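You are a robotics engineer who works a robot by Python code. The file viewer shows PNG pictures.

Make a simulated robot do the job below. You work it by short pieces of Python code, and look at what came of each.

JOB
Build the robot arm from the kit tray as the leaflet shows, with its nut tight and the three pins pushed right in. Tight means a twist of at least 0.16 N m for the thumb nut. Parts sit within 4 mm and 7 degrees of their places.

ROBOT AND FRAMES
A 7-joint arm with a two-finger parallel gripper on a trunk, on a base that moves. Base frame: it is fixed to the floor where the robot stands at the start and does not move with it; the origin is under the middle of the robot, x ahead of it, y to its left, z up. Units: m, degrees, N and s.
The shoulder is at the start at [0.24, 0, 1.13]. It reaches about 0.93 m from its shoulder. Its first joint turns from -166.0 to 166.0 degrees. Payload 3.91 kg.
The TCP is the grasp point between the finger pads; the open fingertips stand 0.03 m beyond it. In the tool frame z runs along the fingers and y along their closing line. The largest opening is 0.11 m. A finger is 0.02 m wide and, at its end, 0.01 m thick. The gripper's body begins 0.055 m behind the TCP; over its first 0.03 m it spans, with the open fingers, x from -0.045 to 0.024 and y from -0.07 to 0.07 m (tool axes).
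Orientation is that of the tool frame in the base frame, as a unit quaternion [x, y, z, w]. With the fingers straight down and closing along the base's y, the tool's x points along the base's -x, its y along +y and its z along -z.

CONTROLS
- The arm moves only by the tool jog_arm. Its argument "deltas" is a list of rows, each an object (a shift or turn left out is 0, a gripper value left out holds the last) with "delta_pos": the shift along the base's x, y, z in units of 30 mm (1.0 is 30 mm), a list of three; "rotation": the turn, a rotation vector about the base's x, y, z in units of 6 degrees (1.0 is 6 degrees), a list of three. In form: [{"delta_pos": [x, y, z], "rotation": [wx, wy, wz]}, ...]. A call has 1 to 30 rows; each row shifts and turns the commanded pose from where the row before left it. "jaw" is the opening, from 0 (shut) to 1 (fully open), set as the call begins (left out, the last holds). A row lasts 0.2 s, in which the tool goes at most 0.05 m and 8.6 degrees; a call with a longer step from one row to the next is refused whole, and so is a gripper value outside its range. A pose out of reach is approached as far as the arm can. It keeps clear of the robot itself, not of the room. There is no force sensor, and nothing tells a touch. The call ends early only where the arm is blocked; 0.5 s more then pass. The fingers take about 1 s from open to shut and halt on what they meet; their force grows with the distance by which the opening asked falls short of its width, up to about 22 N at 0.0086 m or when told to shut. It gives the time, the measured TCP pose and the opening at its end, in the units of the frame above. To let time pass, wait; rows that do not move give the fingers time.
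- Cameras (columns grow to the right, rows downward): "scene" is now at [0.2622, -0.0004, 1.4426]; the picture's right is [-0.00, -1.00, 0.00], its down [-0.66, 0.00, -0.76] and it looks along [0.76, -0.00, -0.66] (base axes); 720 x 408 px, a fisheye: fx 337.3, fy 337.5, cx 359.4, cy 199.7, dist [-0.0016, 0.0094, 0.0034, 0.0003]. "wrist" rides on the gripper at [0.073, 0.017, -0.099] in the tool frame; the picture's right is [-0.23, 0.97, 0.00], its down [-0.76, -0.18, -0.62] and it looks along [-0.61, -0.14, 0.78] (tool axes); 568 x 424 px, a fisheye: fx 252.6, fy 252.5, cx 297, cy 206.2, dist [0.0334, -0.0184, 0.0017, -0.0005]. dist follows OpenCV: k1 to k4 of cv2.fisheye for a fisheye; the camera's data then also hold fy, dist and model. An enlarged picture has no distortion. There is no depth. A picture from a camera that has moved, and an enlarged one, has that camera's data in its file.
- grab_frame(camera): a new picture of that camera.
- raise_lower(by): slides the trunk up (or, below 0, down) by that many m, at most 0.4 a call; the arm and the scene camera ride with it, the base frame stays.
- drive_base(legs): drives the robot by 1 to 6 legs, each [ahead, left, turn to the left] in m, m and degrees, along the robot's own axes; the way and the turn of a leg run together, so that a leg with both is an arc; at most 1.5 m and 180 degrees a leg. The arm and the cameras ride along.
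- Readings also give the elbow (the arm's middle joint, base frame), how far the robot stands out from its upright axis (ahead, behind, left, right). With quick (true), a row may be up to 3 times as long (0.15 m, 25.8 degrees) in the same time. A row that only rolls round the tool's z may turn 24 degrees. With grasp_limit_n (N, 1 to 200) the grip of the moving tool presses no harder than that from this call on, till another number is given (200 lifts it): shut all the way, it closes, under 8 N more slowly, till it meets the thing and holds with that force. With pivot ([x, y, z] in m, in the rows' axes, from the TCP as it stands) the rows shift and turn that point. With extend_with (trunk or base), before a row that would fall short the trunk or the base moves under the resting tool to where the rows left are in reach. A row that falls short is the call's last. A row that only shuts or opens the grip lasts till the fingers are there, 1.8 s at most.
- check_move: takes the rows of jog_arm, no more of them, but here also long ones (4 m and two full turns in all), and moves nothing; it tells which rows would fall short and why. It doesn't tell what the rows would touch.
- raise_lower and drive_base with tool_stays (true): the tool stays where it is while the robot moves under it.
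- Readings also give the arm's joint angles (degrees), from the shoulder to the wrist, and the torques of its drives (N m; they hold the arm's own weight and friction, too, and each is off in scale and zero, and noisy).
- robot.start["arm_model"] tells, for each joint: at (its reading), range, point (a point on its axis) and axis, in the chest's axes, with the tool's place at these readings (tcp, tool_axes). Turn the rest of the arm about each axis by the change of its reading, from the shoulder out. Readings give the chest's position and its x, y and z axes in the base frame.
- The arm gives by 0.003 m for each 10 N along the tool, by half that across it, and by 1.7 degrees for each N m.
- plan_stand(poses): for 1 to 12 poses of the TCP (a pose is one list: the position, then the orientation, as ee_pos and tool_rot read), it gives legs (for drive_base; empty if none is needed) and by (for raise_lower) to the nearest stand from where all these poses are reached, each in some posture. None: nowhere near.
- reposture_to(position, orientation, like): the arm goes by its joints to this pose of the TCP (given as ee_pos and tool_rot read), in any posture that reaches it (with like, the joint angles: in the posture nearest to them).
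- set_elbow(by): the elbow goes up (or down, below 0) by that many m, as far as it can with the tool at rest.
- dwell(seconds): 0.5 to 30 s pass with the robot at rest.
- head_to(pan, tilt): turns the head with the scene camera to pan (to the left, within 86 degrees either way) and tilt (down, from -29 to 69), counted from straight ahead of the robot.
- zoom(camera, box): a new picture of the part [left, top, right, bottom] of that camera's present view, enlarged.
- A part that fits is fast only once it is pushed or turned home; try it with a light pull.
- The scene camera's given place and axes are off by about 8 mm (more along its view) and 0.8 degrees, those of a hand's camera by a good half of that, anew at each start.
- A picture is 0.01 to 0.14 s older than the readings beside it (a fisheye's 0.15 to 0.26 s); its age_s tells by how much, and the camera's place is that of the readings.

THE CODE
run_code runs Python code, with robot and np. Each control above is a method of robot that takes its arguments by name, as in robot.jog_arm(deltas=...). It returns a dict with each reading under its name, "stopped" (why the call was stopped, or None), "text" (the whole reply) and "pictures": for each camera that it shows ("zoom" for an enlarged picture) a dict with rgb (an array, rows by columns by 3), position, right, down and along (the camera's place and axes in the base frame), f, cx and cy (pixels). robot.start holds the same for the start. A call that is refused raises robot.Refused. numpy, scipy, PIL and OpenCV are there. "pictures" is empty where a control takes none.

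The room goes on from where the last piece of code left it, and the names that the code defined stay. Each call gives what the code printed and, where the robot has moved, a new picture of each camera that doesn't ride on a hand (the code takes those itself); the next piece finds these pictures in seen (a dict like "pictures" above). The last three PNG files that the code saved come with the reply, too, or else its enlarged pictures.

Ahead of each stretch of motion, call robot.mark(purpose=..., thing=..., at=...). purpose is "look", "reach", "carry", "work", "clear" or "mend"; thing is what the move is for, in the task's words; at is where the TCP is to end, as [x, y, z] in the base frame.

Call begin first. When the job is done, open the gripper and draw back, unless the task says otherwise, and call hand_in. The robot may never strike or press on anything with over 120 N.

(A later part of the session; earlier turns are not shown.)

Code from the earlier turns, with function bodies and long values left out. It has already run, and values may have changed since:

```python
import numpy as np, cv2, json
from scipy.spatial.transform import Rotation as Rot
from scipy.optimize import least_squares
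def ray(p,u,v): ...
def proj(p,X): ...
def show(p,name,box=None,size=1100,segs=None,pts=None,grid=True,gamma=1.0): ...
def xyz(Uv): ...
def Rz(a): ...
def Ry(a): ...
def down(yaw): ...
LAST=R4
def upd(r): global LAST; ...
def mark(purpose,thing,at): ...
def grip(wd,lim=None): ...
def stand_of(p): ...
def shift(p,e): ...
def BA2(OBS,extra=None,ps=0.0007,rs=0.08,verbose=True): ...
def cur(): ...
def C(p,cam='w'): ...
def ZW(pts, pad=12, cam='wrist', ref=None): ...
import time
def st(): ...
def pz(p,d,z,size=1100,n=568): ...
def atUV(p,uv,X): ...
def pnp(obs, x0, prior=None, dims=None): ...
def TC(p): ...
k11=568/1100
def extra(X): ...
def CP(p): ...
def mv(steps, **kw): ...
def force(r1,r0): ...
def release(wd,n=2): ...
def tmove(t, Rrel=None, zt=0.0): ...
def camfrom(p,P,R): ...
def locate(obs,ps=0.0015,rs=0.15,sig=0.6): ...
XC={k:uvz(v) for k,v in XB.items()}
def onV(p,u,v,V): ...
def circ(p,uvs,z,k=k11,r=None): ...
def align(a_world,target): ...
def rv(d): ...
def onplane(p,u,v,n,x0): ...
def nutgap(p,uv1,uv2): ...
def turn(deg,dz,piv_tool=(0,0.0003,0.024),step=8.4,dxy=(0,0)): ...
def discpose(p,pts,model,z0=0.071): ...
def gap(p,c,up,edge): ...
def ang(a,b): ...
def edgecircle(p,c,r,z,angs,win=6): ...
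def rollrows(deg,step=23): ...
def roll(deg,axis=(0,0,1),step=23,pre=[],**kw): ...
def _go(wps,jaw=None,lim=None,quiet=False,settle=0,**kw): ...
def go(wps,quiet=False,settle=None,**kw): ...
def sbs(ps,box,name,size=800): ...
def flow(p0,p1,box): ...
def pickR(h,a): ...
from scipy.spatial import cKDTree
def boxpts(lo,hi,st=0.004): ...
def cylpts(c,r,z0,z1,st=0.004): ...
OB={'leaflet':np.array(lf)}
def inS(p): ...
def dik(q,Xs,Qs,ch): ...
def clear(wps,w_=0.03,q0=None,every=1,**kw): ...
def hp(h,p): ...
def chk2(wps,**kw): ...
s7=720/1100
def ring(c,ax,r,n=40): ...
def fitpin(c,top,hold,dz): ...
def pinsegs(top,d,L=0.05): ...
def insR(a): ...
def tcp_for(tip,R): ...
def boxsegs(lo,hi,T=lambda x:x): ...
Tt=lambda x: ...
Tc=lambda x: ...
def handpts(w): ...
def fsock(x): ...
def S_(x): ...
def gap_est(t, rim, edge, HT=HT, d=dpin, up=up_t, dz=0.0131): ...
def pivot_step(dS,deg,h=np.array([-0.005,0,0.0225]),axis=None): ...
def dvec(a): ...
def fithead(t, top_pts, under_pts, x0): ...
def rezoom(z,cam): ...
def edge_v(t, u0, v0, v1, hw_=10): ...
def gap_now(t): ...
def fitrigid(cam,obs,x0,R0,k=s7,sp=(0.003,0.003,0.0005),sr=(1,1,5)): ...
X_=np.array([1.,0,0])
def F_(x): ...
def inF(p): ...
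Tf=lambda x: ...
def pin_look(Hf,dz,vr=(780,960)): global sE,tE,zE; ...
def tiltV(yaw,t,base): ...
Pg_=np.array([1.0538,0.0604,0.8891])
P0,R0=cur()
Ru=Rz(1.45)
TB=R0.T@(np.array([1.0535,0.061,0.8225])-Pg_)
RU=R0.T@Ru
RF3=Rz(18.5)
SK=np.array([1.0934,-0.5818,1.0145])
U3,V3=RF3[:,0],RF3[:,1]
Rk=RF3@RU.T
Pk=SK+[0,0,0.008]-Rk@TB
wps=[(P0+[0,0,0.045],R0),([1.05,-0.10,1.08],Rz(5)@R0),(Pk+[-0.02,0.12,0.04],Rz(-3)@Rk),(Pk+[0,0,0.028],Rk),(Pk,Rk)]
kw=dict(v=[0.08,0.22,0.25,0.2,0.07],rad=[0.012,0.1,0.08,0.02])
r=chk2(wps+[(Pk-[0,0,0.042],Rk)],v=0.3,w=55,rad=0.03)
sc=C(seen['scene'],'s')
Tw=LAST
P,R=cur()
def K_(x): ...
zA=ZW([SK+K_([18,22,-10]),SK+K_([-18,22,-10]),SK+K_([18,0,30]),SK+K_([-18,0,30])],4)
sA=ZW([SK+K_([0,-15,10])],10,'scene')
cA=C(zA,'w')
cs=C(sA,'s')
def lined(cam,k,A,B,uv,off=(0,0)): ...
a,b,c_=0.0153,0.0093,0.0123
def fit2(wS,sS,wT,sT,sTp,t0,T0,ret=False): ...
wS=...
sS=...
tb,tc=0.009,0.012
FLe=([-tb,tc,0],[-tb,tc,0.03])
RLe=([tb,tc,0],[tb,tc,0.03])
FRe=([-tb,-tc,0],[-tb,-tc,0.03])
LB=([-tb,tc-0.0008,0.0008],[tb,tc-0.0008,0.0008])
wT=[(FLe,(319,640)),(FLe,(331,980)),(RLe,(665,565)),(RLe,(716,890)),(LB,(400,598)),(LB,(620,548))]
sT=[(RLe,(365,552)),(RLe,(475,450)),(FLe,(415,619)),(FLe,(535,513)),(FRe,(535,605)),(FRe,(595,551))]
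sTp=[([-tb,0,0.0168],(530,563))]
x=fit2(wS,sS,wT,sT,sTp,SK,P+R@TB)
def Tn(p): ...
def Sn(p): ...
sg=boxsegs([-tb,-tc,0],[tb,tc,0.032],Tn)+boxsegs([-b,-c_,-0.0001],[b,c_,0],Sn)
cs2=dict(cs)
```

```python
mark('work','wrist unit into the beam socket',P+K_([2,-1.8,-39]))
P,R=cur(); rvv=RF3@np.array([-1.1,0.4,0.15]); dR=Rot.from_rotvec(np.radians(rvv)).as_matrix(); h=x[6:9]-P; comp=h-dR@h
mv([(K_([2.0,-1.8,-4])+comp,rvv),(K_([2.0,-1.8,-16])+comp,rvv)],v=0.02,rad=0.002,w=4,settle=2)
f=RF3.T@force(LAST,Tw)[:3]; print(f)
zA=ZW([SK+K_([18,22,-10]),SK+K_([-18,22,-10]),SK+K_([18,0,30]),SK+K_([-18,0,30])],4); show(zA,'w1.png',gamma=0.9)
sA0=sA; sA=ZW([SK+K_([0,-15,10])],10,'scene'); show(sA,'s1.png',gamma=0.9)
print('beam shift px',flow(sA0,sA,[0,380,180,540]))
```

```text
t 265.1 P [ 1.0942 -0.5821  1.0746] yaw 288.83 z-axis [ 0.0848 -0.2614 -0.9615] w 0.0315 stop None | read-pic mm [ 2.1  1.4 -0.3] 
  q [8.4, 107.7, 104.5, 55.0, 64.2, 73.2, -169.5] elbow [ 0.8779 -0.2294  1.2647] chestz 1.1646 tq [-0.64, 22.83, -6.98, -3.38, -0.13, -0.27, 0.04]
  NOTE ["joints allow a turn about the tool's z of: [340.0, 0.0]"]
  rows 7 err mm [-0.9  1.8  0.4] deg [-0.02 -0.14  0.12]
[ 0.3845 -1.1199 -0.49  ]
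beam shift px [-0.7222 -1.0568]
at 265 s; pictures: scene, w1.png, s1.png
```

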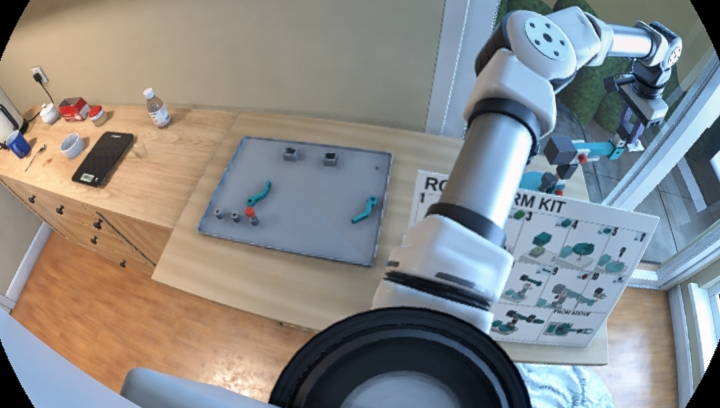

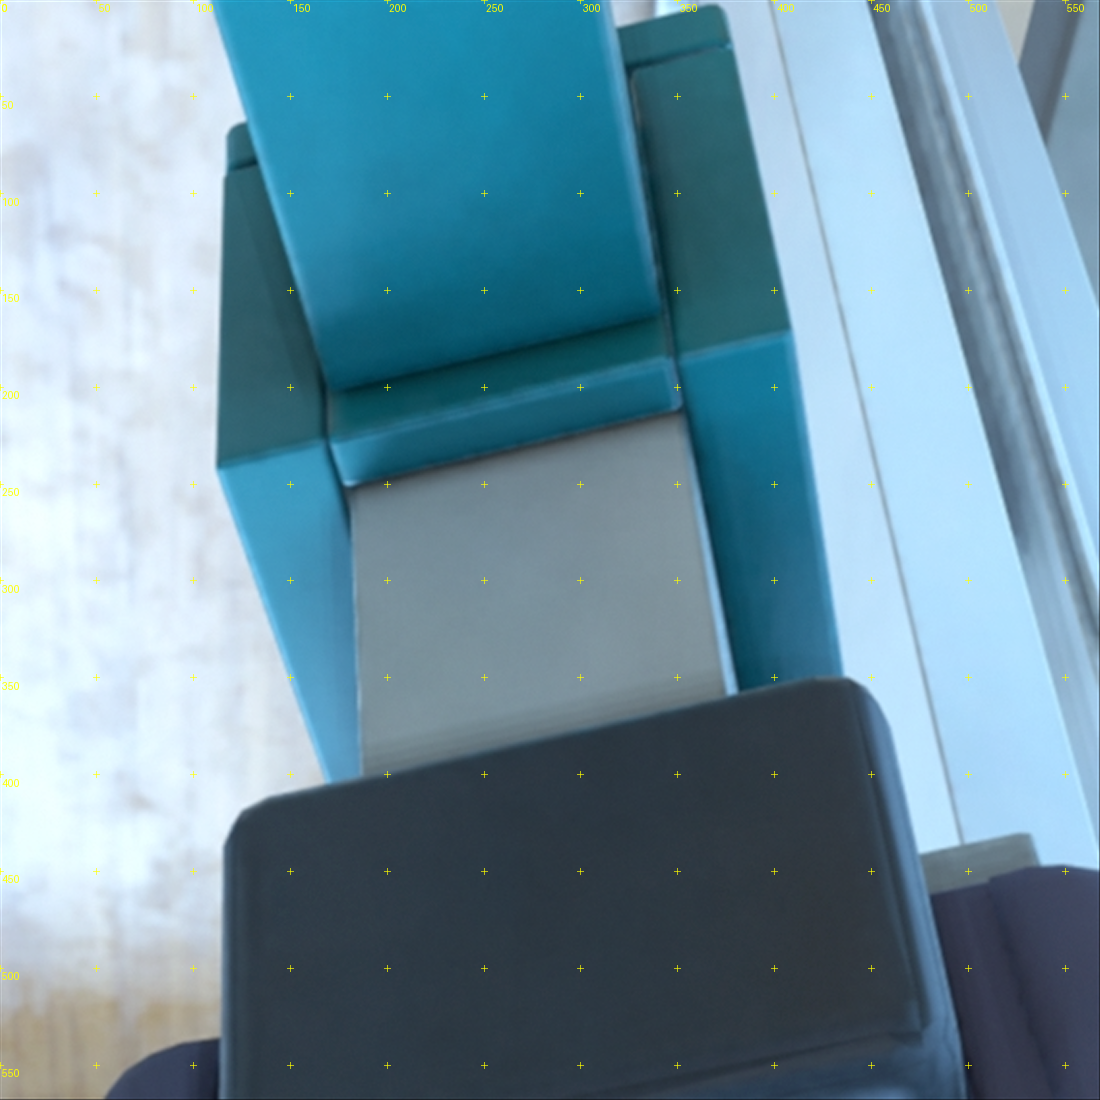

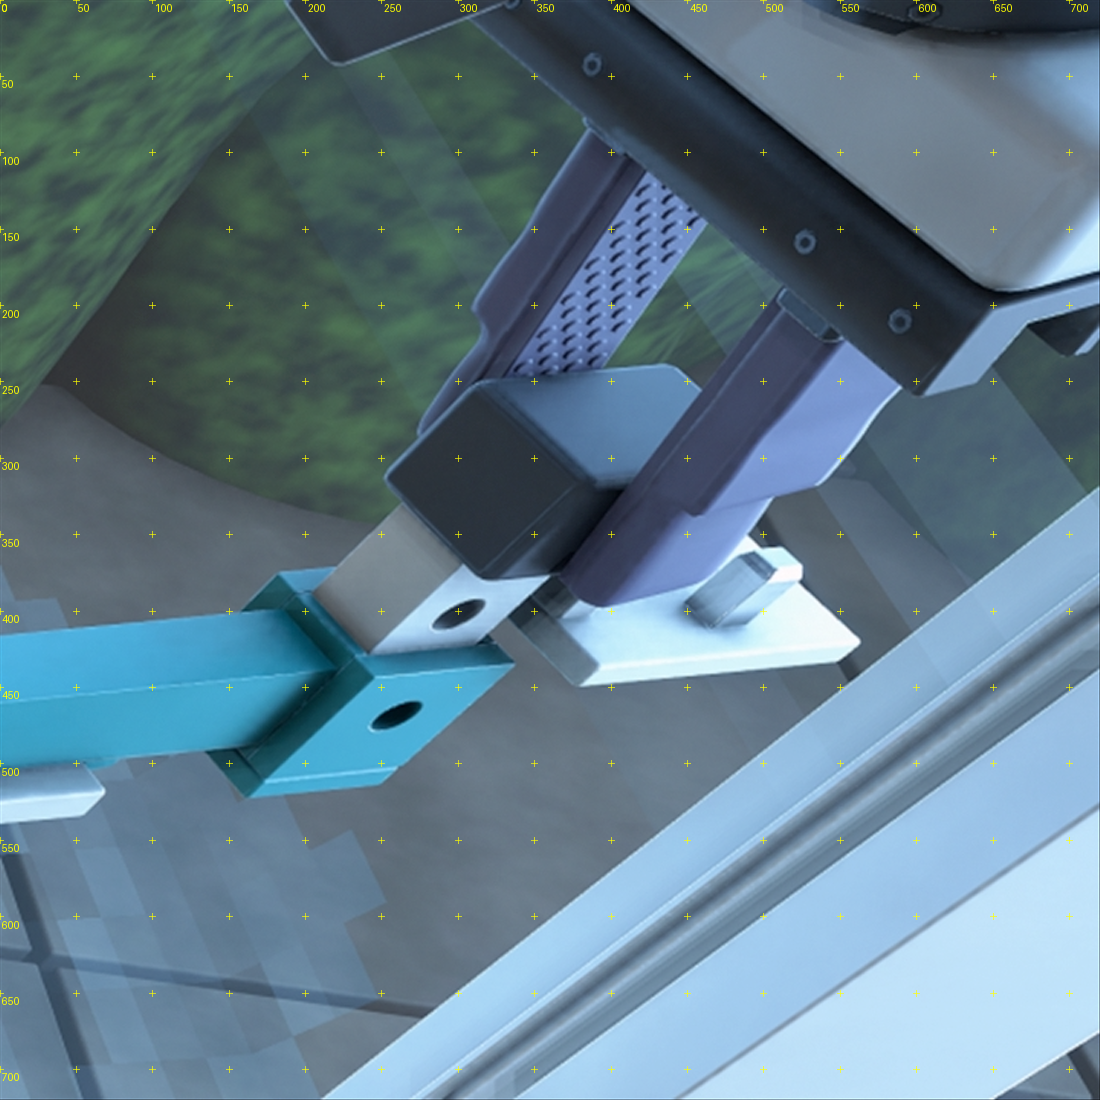

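```python
cs=C(sA,'s'); tKs=x[:3]+K_([0,-3.5,0])
h1=onplane(cs,458*s7,614*s7,U3,tKs-U3*0.009); h2=onplane(cs,397*s7,715*s7,U3,tKs-U3*0.0153); print(RF3.T@(h1-h2)*1e3)
mv([(K_([0,0,-18]),None),(K_([0,0,-24.5]),None)],v=[0.025,0.012],rad=0)
f=RF3.T@force(LAST,Tw)[:3]; print(f)
zA=ZW([SK+K_([18,22,-20]),SK+K_([-18,22,-20]),SK+K_([18,0,20]),SK+K_([-18,0,20])],4); show(zA,'w1.png',gamma=0.9)
sA=ZW([SK+K_([0,-15,10])],10,'scene'); show(sA,'s1.png',gamma=0.9)
print('beam shift px',flow(sA0,sA,[0,380,150,540]))
```

```text
[ 6.3     1.2152 22.2385]
t 267.6 P [ 1.0961 -0.5831  1.0516] yaw 288.76 z-axis [ 0.085  -0.2639 -0.9608] w 0.0315 stop None | read-pic mm [-1.3  0.8 -0.1] 
  q [7.9, 106.1, 105.3, 56.3, 65.1, 71.0, -169.9] elbow [ 0.8797 -0.2281  1.257 ] chestz 1.1647 tq [-1.35, 20.85, -5.48, -3.06, 0.09, 0.35, -0.02]
  NOTE ["joints allow a turn about the tool's z of: [340.0, 0.0]"]
  rows 9 err mm [ 1.9 -1.   1.5] deg [-0.14 -0.03 -0.07]
[ 0.2878 -2.7958  2.46  ]
beam shift px [-0.9997 -1.5025]
at 268 s; pictures: scene, w1.png, s1.png
```

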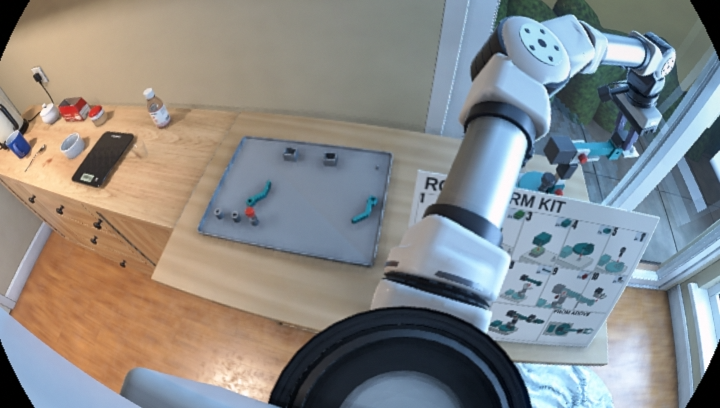

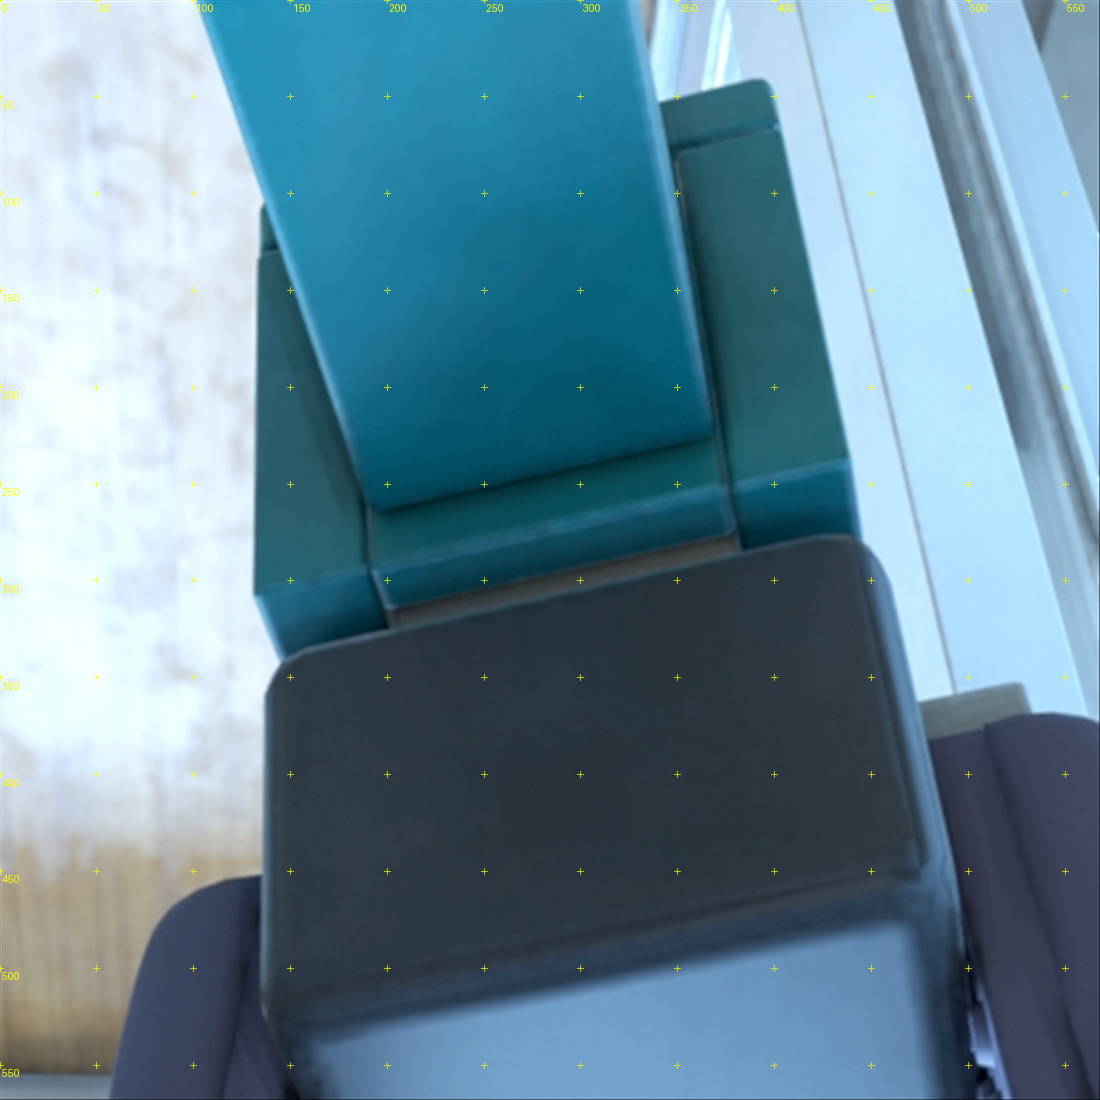

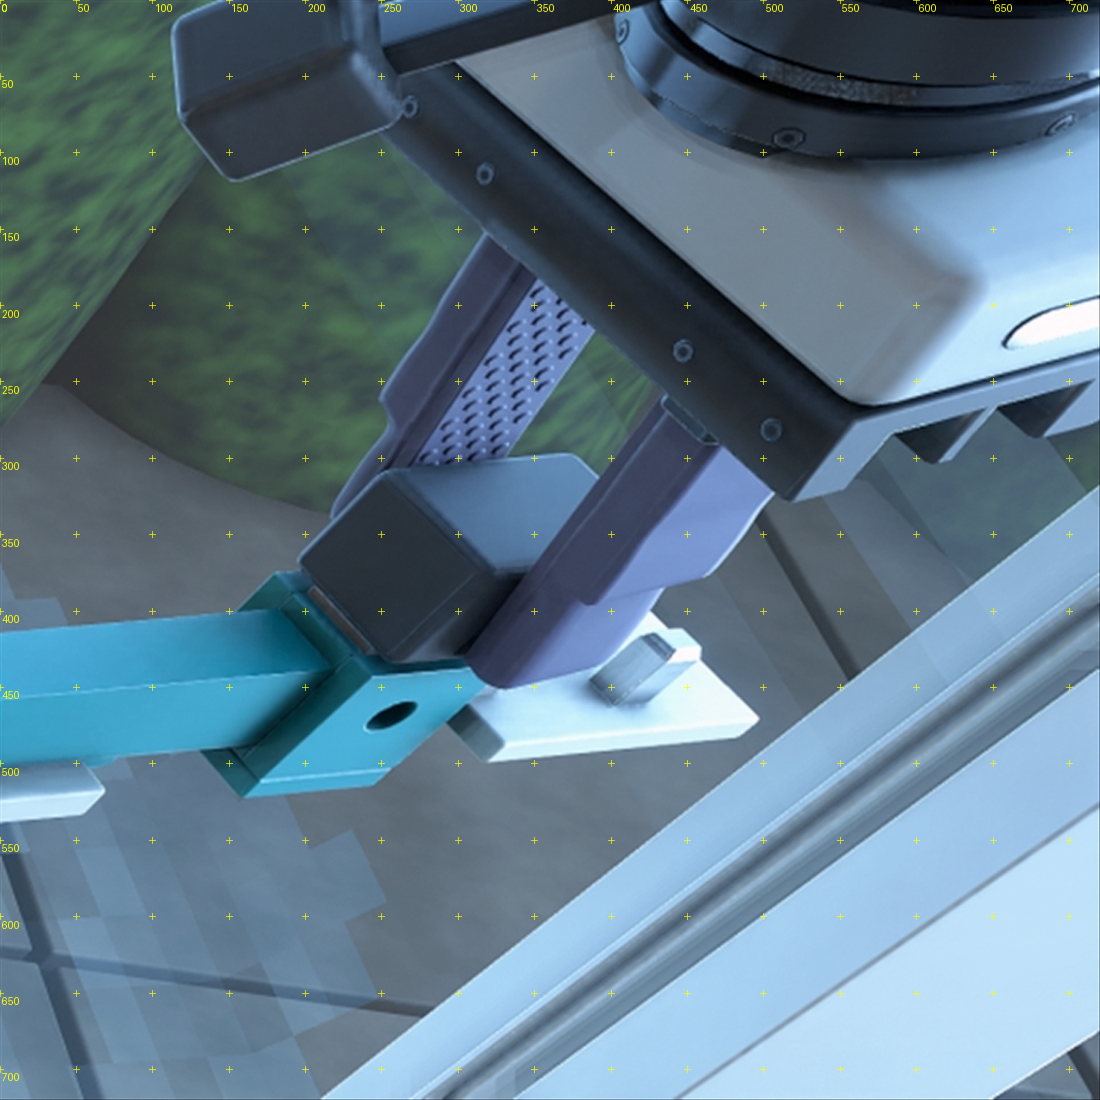

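```python
mark('clear','wrist unit',[1.096,-0.583,1.10])
d_=xyz(K_([0,-0.7,0.5]))/0.03
upd(robot.jog_arm(deltas=[{'delta_pos':[float(v) for v in d_]},{},{}],jaw=0.044/0.11)); st()
sA=ZW([SK+K_([0,-15,10])],10,'scene'); show(sA,'s1.png',gamma=0.9)
HELD=None
def inK(p): return SK+np.array(p)@RF3.T
OB['beam']=inK(np.vstack([boxpts([-.009,.015,-.028],[.009,.145,-.004],.003),boxpts([-.02,.145,-.038],[.02,.193,.006],.003),boxpts([-.0153,-.0153,-.035],[.0153,.0153,0],.003),boxpts([-.03,.106,-.026],[.0153,.125,-.007],.003)]))
OB['unit']=inK(np.vstack([boxpts([-.016,-.028,.002],[.016,.013,.026],.003),boxpts([-.025,-.076,-.025],[.025,-.019,-.018],.003),boxpts([-.018,-.057,-.018],[.018,-.048,-.001],.003)]))
KD={k:cKDTree(v) for k,v in OB.items()}
a3=18; dpin,upin=dvec(a3); HT=np.array([-0.0093,0,0.0225])-dpin*0.010
p3=XC['p3']+[0.002,-0.002,0.0045]; P0,R0=cur()
for h_ in (-45,-55,-65):
    Rp=pickR(h_,a3); Pg=p3-Rp@HT; Ppre=Pg-Rp[:,2]*0.03+[0,0,0.006]
    wps=[(P0+[0,0.005,0.05],R0),([1.04,-0.25,1.11],hp(65,3)),([0.98,0.10,1.02],hp(h_+45,30)),([0.87,0.23,0.95],hp(h_+12,58)),(Ppre,Rp)]
    print(h_,Pg,chk2(wps+[(Pg,Rp),(Pg+[0,0,0.04],Rp)],v=0.3,w=55,rad=0.08))
```

```text
t 268.8 P [ 1.0954 -0.582   1.0511] yaw 288.73 z-axis [ 0.0862 -0.2637 -0.9608] w 0.0444 stop None | read-pic mm [-0.7 -0.6 -2. ] 
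  q [7.9, 106.0, 105.3, 56.4, 65.2, 70.8, -169.9] elbow [ 0.8797 -0.2281  1.257 ] chestz 1.1646 tq [-0.86, 22.2, -6.59, -3.04, -0.05, -0.42, -0.02]
  NOTE ["joints allow a turn about the tool's z of: [340.0, 0.0]"]
-45 [0.8438 0.1949 0.879 ] (22, "would fall short: row 17 (row 17: the arm would meet the robot's body; short by 0.007 m and 2.0 degrees; another posture of the arm reaches the last pose; with extend_wit")
-55 [0.8463 0.1969 0.879 ] (23, 'every row is in reach')
-65 [0.8491 0.1986 0.879 ] (24, 'every row is in reach')
at 269 s; pictures: scene, s1.png
```

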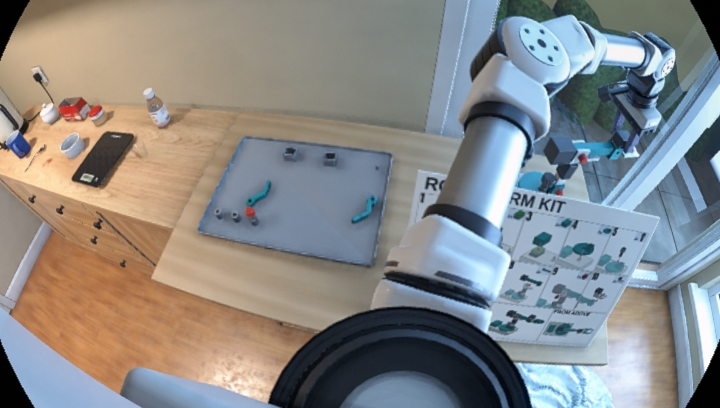

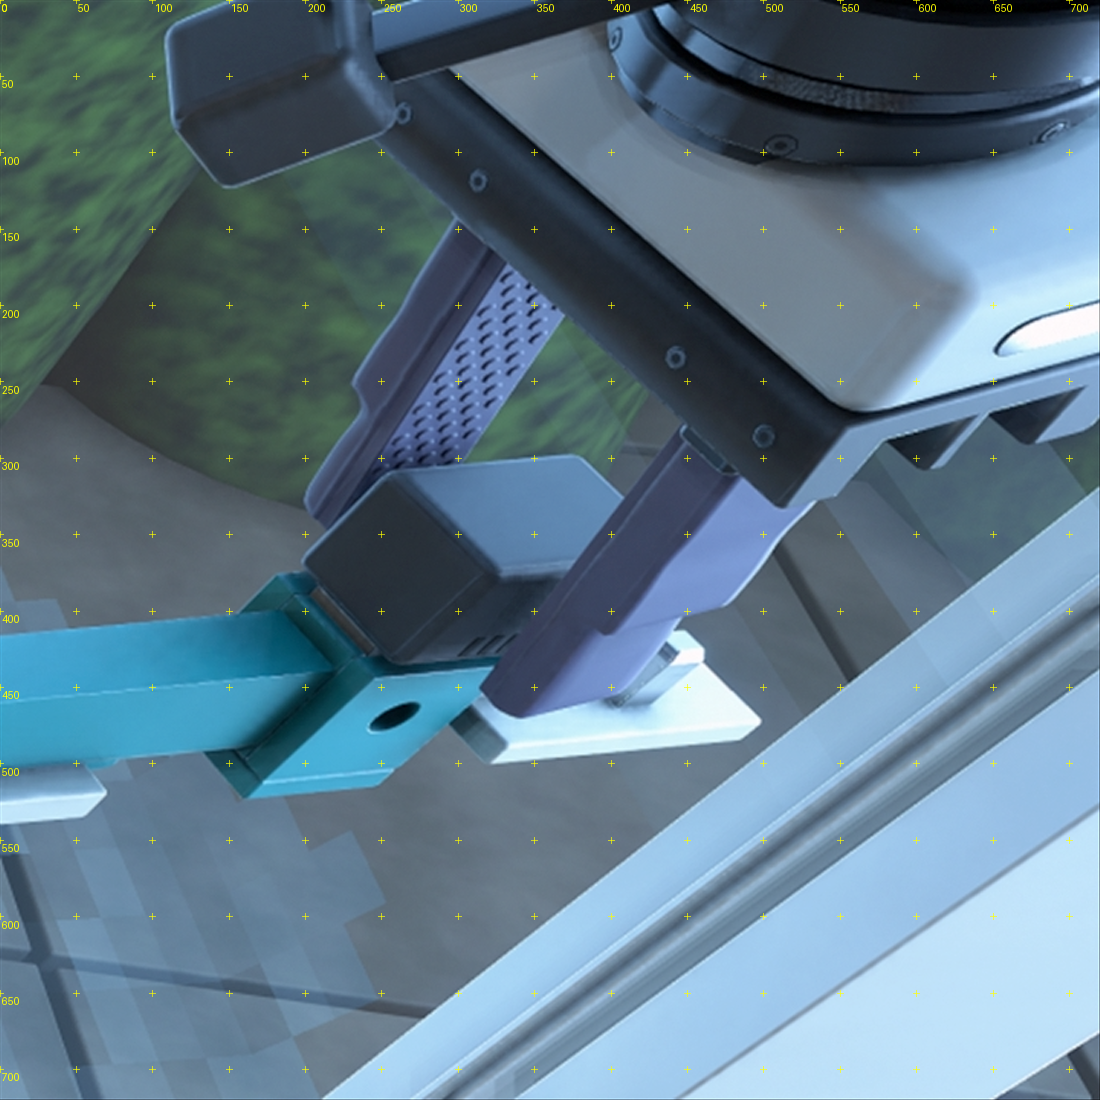

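```python
h_=-57; Rp=pickR(h_,a3); Pg=p3-Rp@HT; Ppre=Pg-Rp[:,2]*0.03+[0,0,0.006]
wps=[(P0+[0,0.005,0.05],R0),([1.04,-0.25,1.11],hp(65,3)),([0.98,0.10,1.02],hp(h_+45,30)),([0.87,0.23,0.95],hp(h_+12,58)),(Ppre,Rp)]
kw=dict(v=[0.12,0.27,0.25,0.22,0.15],rad=[0.015,0.1,0.1,0.06])
r=chk2(wps,**kw); print(r); qp=clear(wps,0.044,every=3,**kw)
if 'every row' in r[1]:
    mark('reach','third pin',Pg)
    go(wps,**kw)
    zA=ZW([p3+[0,0,0.005],p3-[0,0,0.05]],15); cA=C(zA,'w'); show(cA,'w1.png',segs=pinsegs(p3,[0,0,-1]),grid=False)
    P,R=cur(); w2=LAST['width']/2+0.0004
    sA=ZW([p3+[0,0,0.005],p3-[0,0,0.05]],15,'scene'); cs=C(sA,'s'); show(cs,'s1.png',pts=[P+R@np.array(t) for t in ([0.0093,-w2,0.03],[-0.0093,-w2,0.03],[0.0093,w2,0.03])]+[p3])
    sB=ZW([SK+K_([0,-15,10])],10,'scene'); show(sB,'s2.png',gamma=0.9)
```

```text
(28, 'every row is in reach')
0 [ 1.095 -0.582  1.051] [   8.  106.  105.   56.   65.   71. -170.] E [ 0.88 -0.23  1.26] er0.000 [('fing-unit', 4), ('fing-beam', 7), ('fing-column', 61)]
3 [ 1.095 -0.577  1.092] [   8.  109.  104.   55.   64.   75. -169.] E [ 0.87 -0.23  1.27] er0.000 [('fing-unit', 20), ('fing-beam', 46), ('fing-column', 87)]
6 [ 1.071 -0.432  1.105] [ -13.  115.   99.   77.   62.   80. -151.] E [ 0.87 -0.1   1.31] er0.000 [('fing-beam', 52), ('fing-column', 64)]
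9 [ 1.044 -0.274  1.105] [ -34.  118.   94.   94.   64.   85. -126.] E [0.82 0.01 1.33] er0.000 []
12 [ 1.024 -0.158  1.086] [ -54.  117.   90.  110.   75.   79. -101.] E [0.75 0.1  1.33] er0.000 []
15 [ 1.006 -0.05   1.059] [-74. 111.  88. 120.  86.  70. -71.] E [0.66 0.17 1.3 ] er0.000 []
18 [0.984 0.055 1.03 ] [-92. 102.  89. 121.  91.  60. -30.] E [0.56 0.21 1.24] er0.000 []
21 [0.94  0.145 0.995] [-108.   86.   89.  115.   79.   55.   21.] E [0.46 0.21 1.14] er0.000 []
24 [0.88  0.214 0.954] [-115.   69.   85.   97.   60.   72.   68.] E [0.43 0.18 1.04] er0.000 []
27 [0.835 0.222 0.899] [-114.   60.   85.   81.   50.   90.   90.] E [0.44 0.16 0.99] er0.000 [('box-rim', 42), ('fing-rim', 56), ('body-rim', 62)]
28 [0.831 0.221 0.894] [-113.   59.   85.   80.   49.   91.   92.] E [0.45 0.16 0.98] er0.000 [('box-rim', 36), ('fing-rim', 50), ('body-rim', 56)]
Traceback (most recent call last):
  File "code161", line 7, in <module>
    go(wps,**kw)
    ~~^^^^^^^^^^
  File "code74", line 14, in go
    r=_go(wps,settle=(0 if quiet else 3) if settle is None else settle,**kw); time.sleep(0.2)
  File "code74", line 8, in _go
    r=upd(robot.jog_arm(**ar))
          ~~~~~~~~~~~~~^^^^^^
Refused: row 5 steps farther than a row can; nothing moved
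at 269 s; pictures: scene
```

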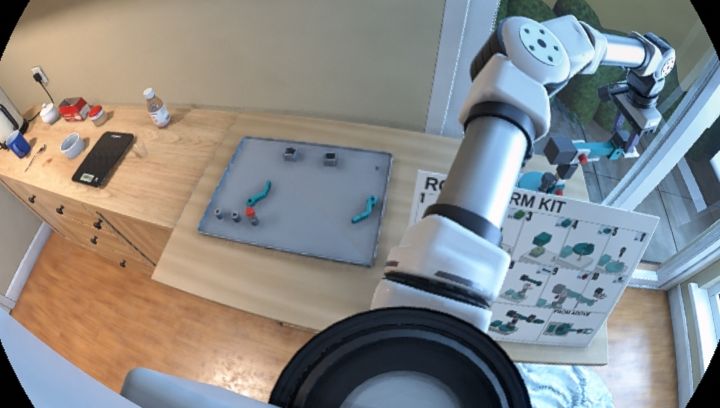

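```python
kw=dict(v=[0.12,0.245,0.245,0.22,0.15],rad=[0.015,0.1,0.1,0.06])
mark('reach','third pin',Pg)
go(wps,**kw)
zA=ZW([p3+[0,0,0.005],p3-[0,0,0.05]],15); cA=C(zA,'w'); show(cA,'w1.png',segs=pinsegs(p3,[0,0,-1]),grid=False)
P,R=cur(); w2=LAST['width']/2+0.0004
sA=ZW([p3+[0,0,0.005],p3-[0,0,0.05]],15,'scene'); cs=C(sA,'s'); show(cs,'s1.png',pts=[P+R@np.array(t) for t in ([0.0093,-w2,0.03],[-0.0093,-w2,0.03],[0.0093,w2,0.03])]+[p3])
sB=ZW([SK+K_([0,-15,10])],10,'scene'); show(sB,'s2.png',gamma=0.9)
```

```text
t 275.6 P [0.8307 0.2199 0.894 ] yaw 123.13 z-axis [ 0.519  -0.7975 -0.3077] w 0.0444 stop None | read-pic mm [0.7 0.9 0.4] 
  q [-113.6, 57.2, 83.1, 79.8, 51.3, 92.5, 90.3] elbow [0.4484 0.1489 0.9747] chestz 1.1643 tq [-0.51, 16.41, -6.88, 3.82, -1.17, -0.06, -0.02]
  NOTE ["joints allow a turn about the tool's z of: [90.0, -310.0]"]
  rows 29 err mm [-0.6 -1.3 -0.3] deg [-0.2   0.16  0.13]
at 276 s; pictures: scene, w1.png, s1.png, s2.png
```

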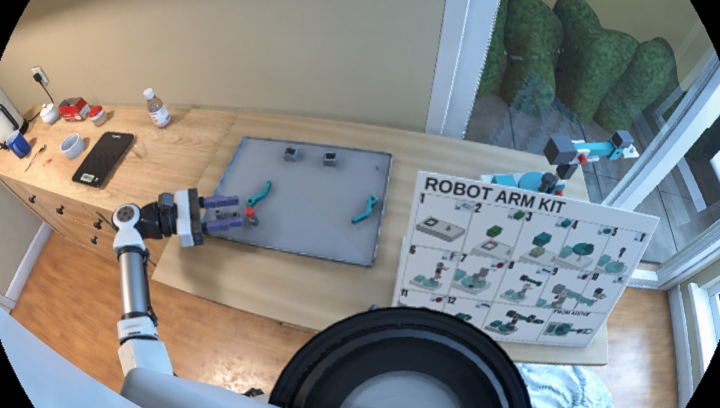

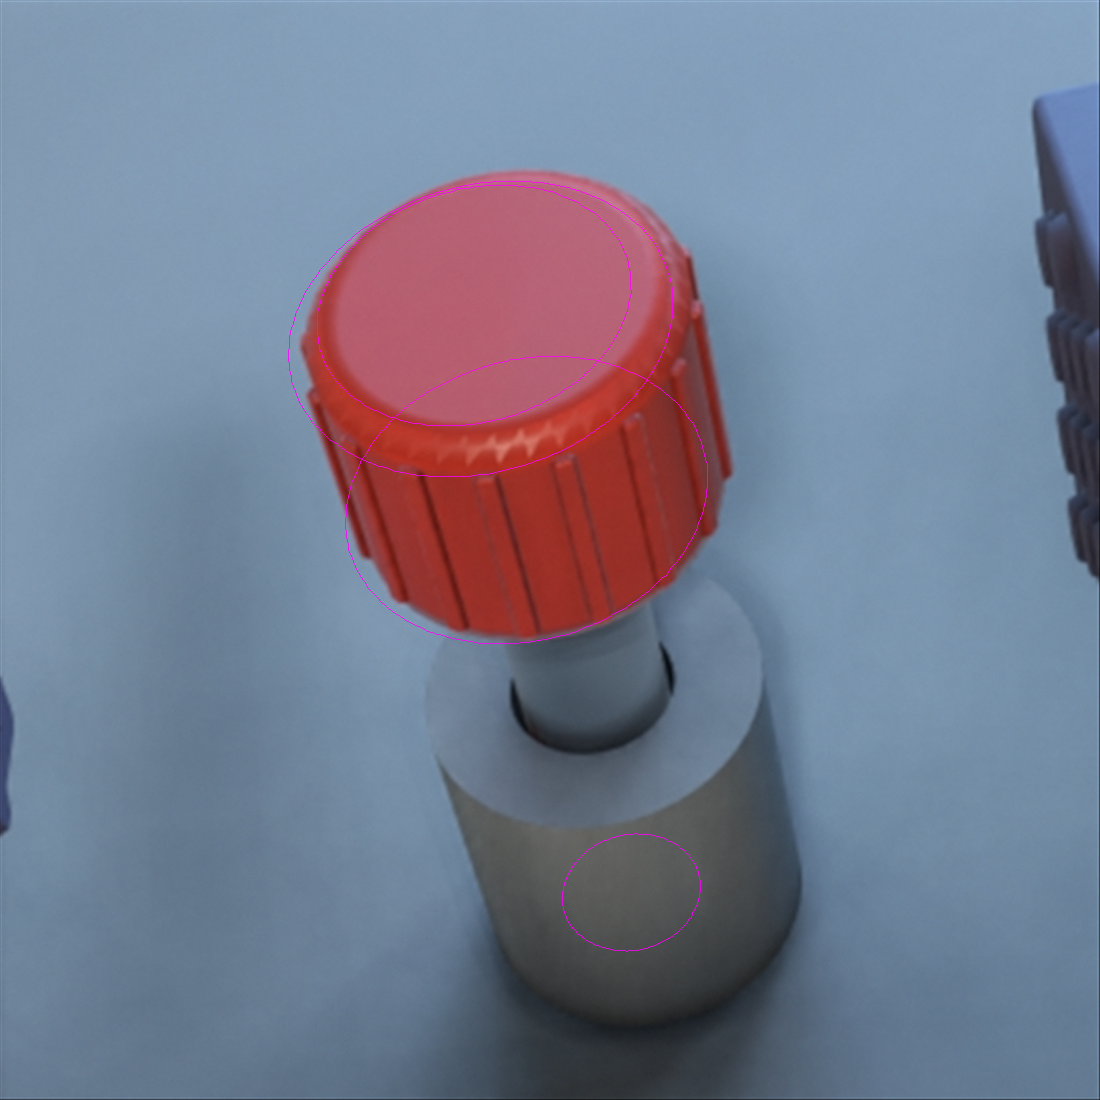

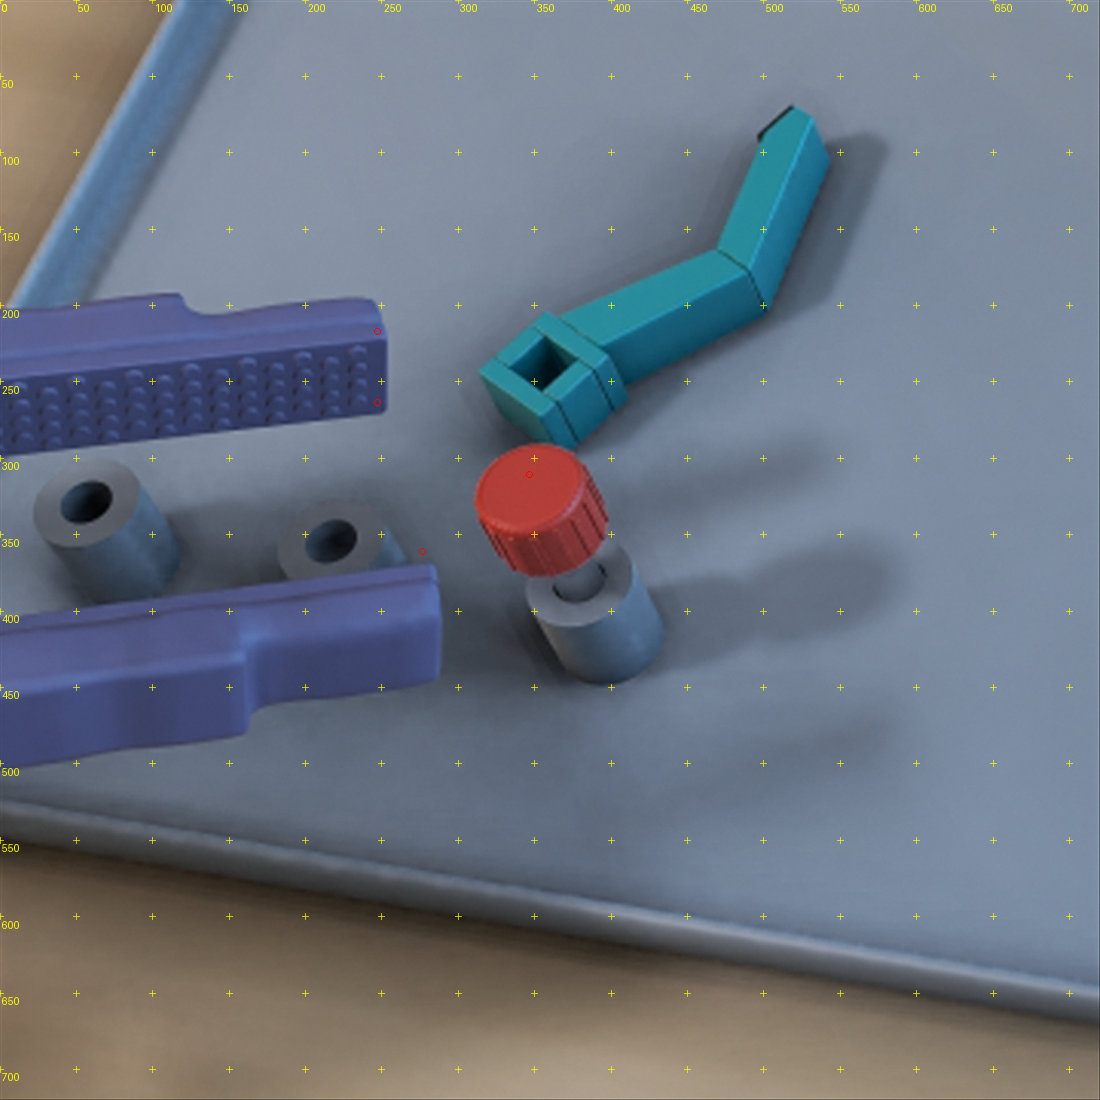

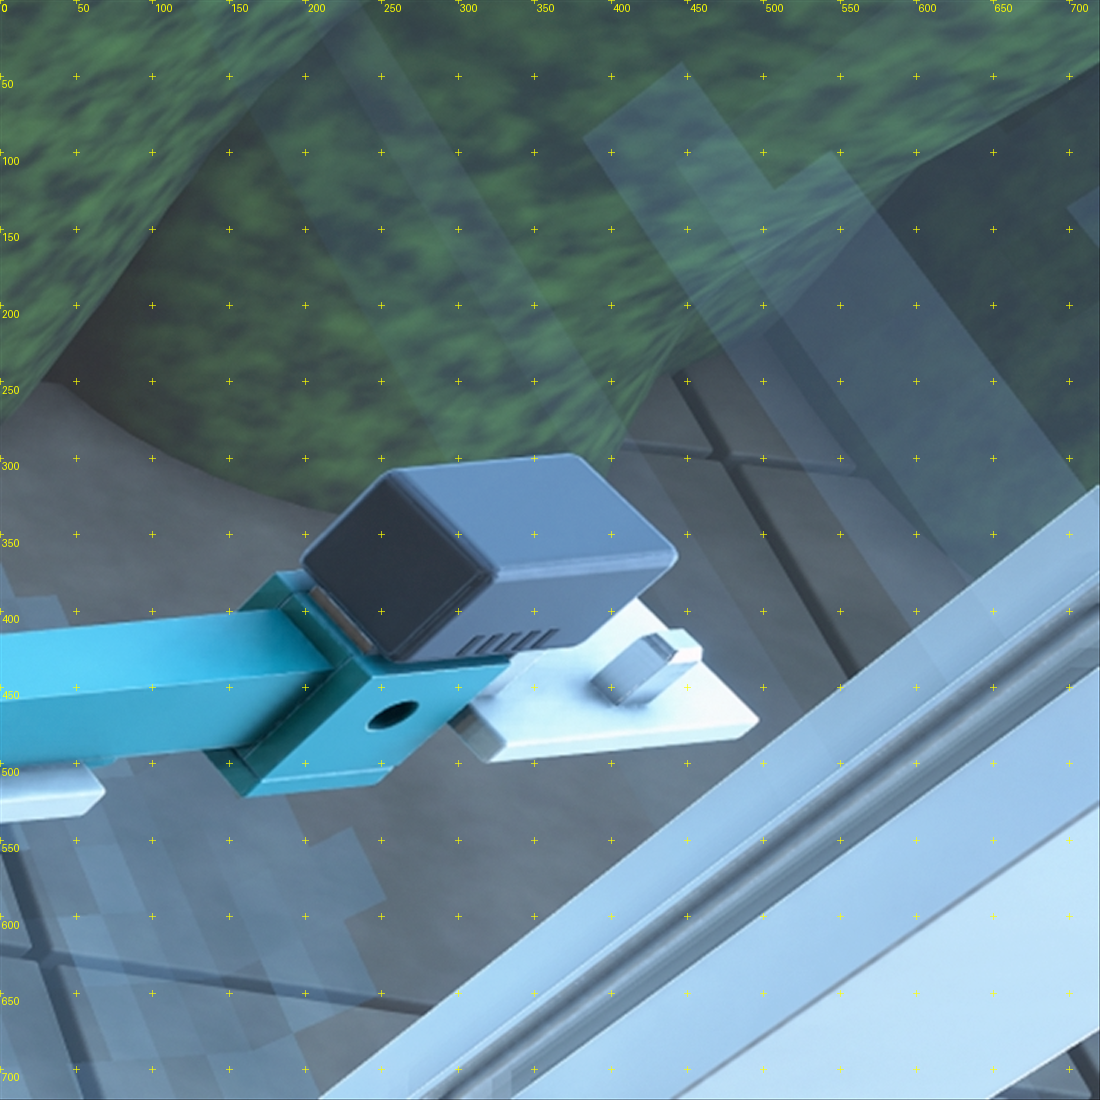

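```python
sClawL=sA; sUnit=sB
o,d=ray(cA,490*k11,300*k11); p3w=o+d*np.linalg.norm(p3-o)*0.992; print(p3w-p3)
P,R=cur(); Pg=p3w+[0,0,0.0006]-R@HT
mv([(Pg-P,None)],v=0.07,settle=1,jaw=0.030,quiet=True)
grip(0.0); time.sleep(0.3)
zB=ZW([p3+[0,0,0.005],p3-[0,0,0.05]],22); tB=TC(zB); show(tB,'w1.png',segs=pinsegs(HT,dpin),grid=False)
TIP=HT+0.05*dpin
HELD=np.vstack([np.array([s[0] for s in ring(HT+dpin*l,dpin,0.009 if l<0.0141 else 0.004,12)]) for l in np.linspace(0,0.05,26)])
SK=np.array([1.0946,-0.5835,1.0135]); Hf3=SK+K_([-15.3,0,-13.2])
Ri=RF3@Ry(-a3)@down(0); Pi=tcp_for(Hf3-U3*0.009,Ri); print(Pi)
P0,R0=cur()
wps=[(P0+[0,0,0.04],R0),([0.90,0.14,0.99],hp(-63,45)),([0.98,-0.06,1.09],hp(-95,6)),([1.0,-0.36,1.11],down(45)),(Pi+[-0.002,0.012,0.06],RF3@Ry(-10)@down(2)),(Pi,Ri)]
kw=dict(v=[0.08,0.22,0.245,0.245,0.23,0.1],rad=[0.015,0.1,0.1,0.1,0.04])
qp=clear(wps,0.0175,every=2,**kw); print(chk2(wps+[(Pi+U3*0.04,Ri)],v=0.3,w=55,rad=0.05))
```

```text
[-0.0012  0.0002  0.0009]
t 278.1 P [0.8469 0.1978 0.8796] yaw 123.19 z-axis [ 0.5196 -0.7971 -0.3078] w 0.0167 stop None | read-pic mm [ 0.9  0.8 -0.2] 
  q [-113.6, 55.2, 84.6, 82.4, 53.1, 89.5, 89.5] elbow [0.4513 0.1462 0.962 ] chestz 1.1643 tq [-0.34, 15.12, -7.04, 3.78, -1.19, 0.01, -0.06]
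  NOTE ["joints allow a turn about the tool's z of: [90.0, -310.0]"]
[ 1.0186 -0.6089  1.0188]
0 [0.847 0.198 0.88 ] [-114.   55.   85.   83.   53.   89.   89.] E [0.45 0.14 0.96] er0.000 [('box-rim', 21), ('body-rim', 41), ('link-rim', 44)]
2 [0.847 0.198 0.892] [-114.   56.   84.   84.   52.   89.   88.] E [0.45 0.15 0.97] er0.000 [('box-rim', 33), ('body-rim', 53), ('link-rim', 56)]
4 [0.851 0.193 0.924] [-114.   58.   83.   88.   52.   88.   84.] E [0.45 0.15 0.98] er0.000 [('box-rim', 67), ('held-rim', 72), ('body-rim', 87)]
6 [0.882 0.159 0.966] [-109.   68.   83.   98.   59.   83.   73.] E [0.46 0.19 1.04] er0.000 []
8 [0.912 0.106 1.004] [-102.   79.   82.  106.   64.   82.   64.] E [0.5  0.21 1.1 ] er0.000 []
10 [0.937 0.047 1.036] [-92.  88.  80. 111.  67.  84.  59.] E [0.56 0.22 1.16] er0.000 []
12 [ 0.962 -0.019  1.067] [-79.  97.  79. 112.  69.  87.  54.] E [0.64 0.2  1.22] er0.000 []
14 [ 0.98  -0.097  1.089] [-66. 104.  80. 111.  69.  91.  53.] E [0.71 0.16 1.26] er0.000 [('body-leaflet', 94)]
16 [ 0.989 -0.192  1.099] [-52. 106.  80. 109.  69.  91.  54.] E [0.78 0.11 1.27] er0.000 []
18 [ 0.995 -0.287  1.105] [-37. 107.  82. 104.  70.  92.  57.] E [0.83 0.04 1.28] er0.000 []
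20 [ 1.002 -0.382  1.104] [-22. 108.  85.  95.  73.  93.  63.] E [ 0.87 -0.05  1.28] er0.000 [('fing-beam', 53), ('held-beam', 58), ('fing-column', 89)]
22 [ 1.008 -0.471  1.095] [ -7. 108.  89.  85.  77.  93.  69.] E [ 0.88 -0.13  1.27] er0.000 [('held-beam', 40), ('fing-beam', 48), ('held-column', 49)]
24 [ 1.014 -0.56   1.084] [  8. 106.  94.  70.  82.  93.  78.] E [ 0.88 -0.23  1.26] er0.000 [('held-unit', 37), ('fing-unit', 42), ('held-beam', 42)]
26 [ 1.018 -0.602  1.052] [ 16. 104.  98.  64.  87.  91.  82.] E [ 0.87 -0.27  1.25] er0.000 [('held-unit', 7), ('held-beam', 14), ('fing-unit', 45)]
28 [ 1.019 -0.608  1.023] [ 17. 103. 101.  65.  91.  88.  80.] E [ 0.87 -0.28  1.24] er0.000 [('held-beam', 8), ('held-unit', 11), ('fing-unit', 36)]
29 [ 1.019 -0.609  1.019] [ 17. 102. 101.  65.  92.  88.  80.] E [ 0.87 -0.28  1.23] er0.000 [('held-beam', 8), ('held-unit', 13), ('fing-unit', 36)]
(21, 'every row is in reach')
at 278 s; pictures: scene, w1.png
```

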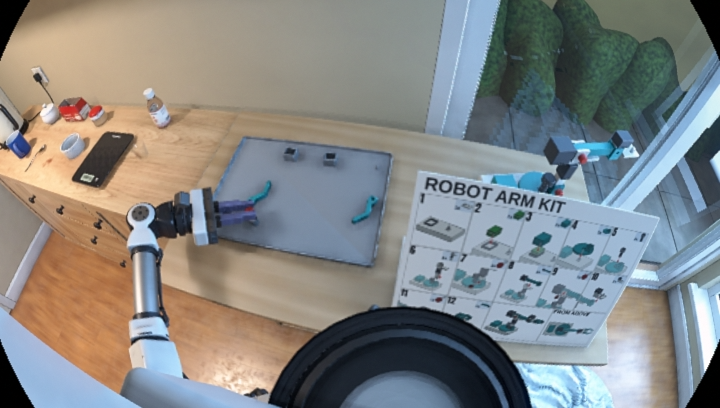

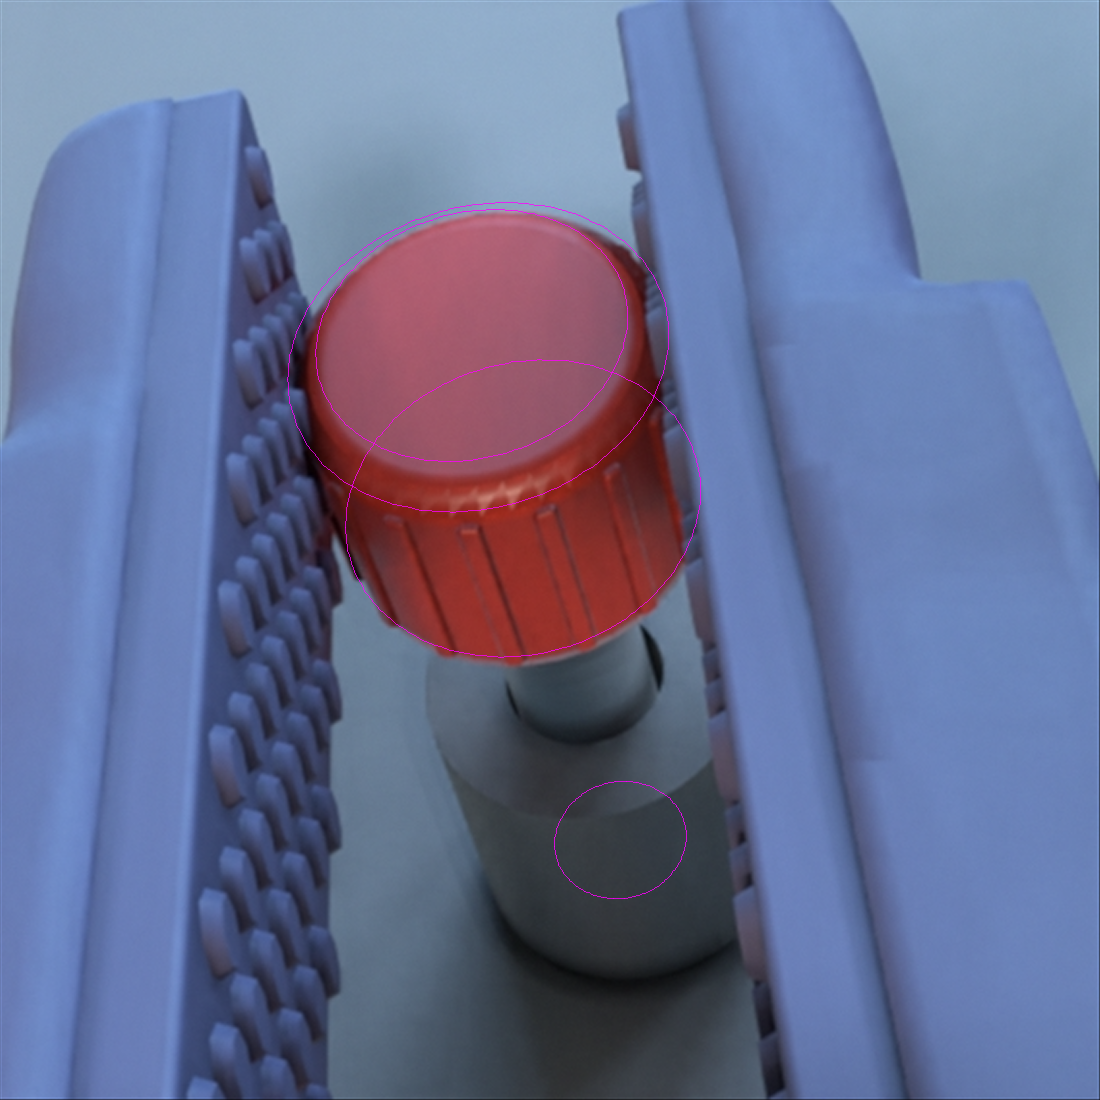

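```python
HT=HT+np.array([-0.0004,0,-0.0002]); TIP=HT+0.05*dpin
mark('carry','third pin',Pi)
go(wps,**kw); T1=LAST
P,R=cur()
zE=ZW([P+R@TIP,Hf3+[0,0,0.016],Hf3-[0,0,0.017]],12); cE=C(zE,'w'); show(cE,'w1.png',segs=pinsegs(P+R@HT,R@dpin)+ring(Hf3,U3,0.0045),grid=False)
sE=ZW([Hf3],10,'scene'); cs=C(sE,'s'); show(cs,'s1.png',gamma=0.8)
uv=proj(cs,[Hf3])[0]; show(cs,'s2.png',box=[uv[0]-60,uv[1]-60,uv[0]+120,uv[1]+120],gamma=0.9)
```

```text
t 284.9 P [ 1.0168 -0.6106  1.0196] yaw 18.49 z-axis [ 0.2957  0.0957 -0.9505] w 0.0167 stop None | read-pic mm [ 0.8  3.1 -1.4] 
  q [16.6, 102.3, 101.1, 65.8, 92.0, 88.1, 79.7] elbow [ 0.8666 -0.2803  1.2355] chestz 1.1639 tq [-0.37, 21.75, -6.95, -2.59, 0.34, 0.04, -0.03]
  NOTE ["joints allow a turn about the tool's z of: [90.0, -250.0]"]
  rows 29 err mm [-1.8 -1.7  0.7] deg [-0.14 -0.16 -0.01]
at 285 s; pictures: scene, w1.png, s1.png, s2.png
```

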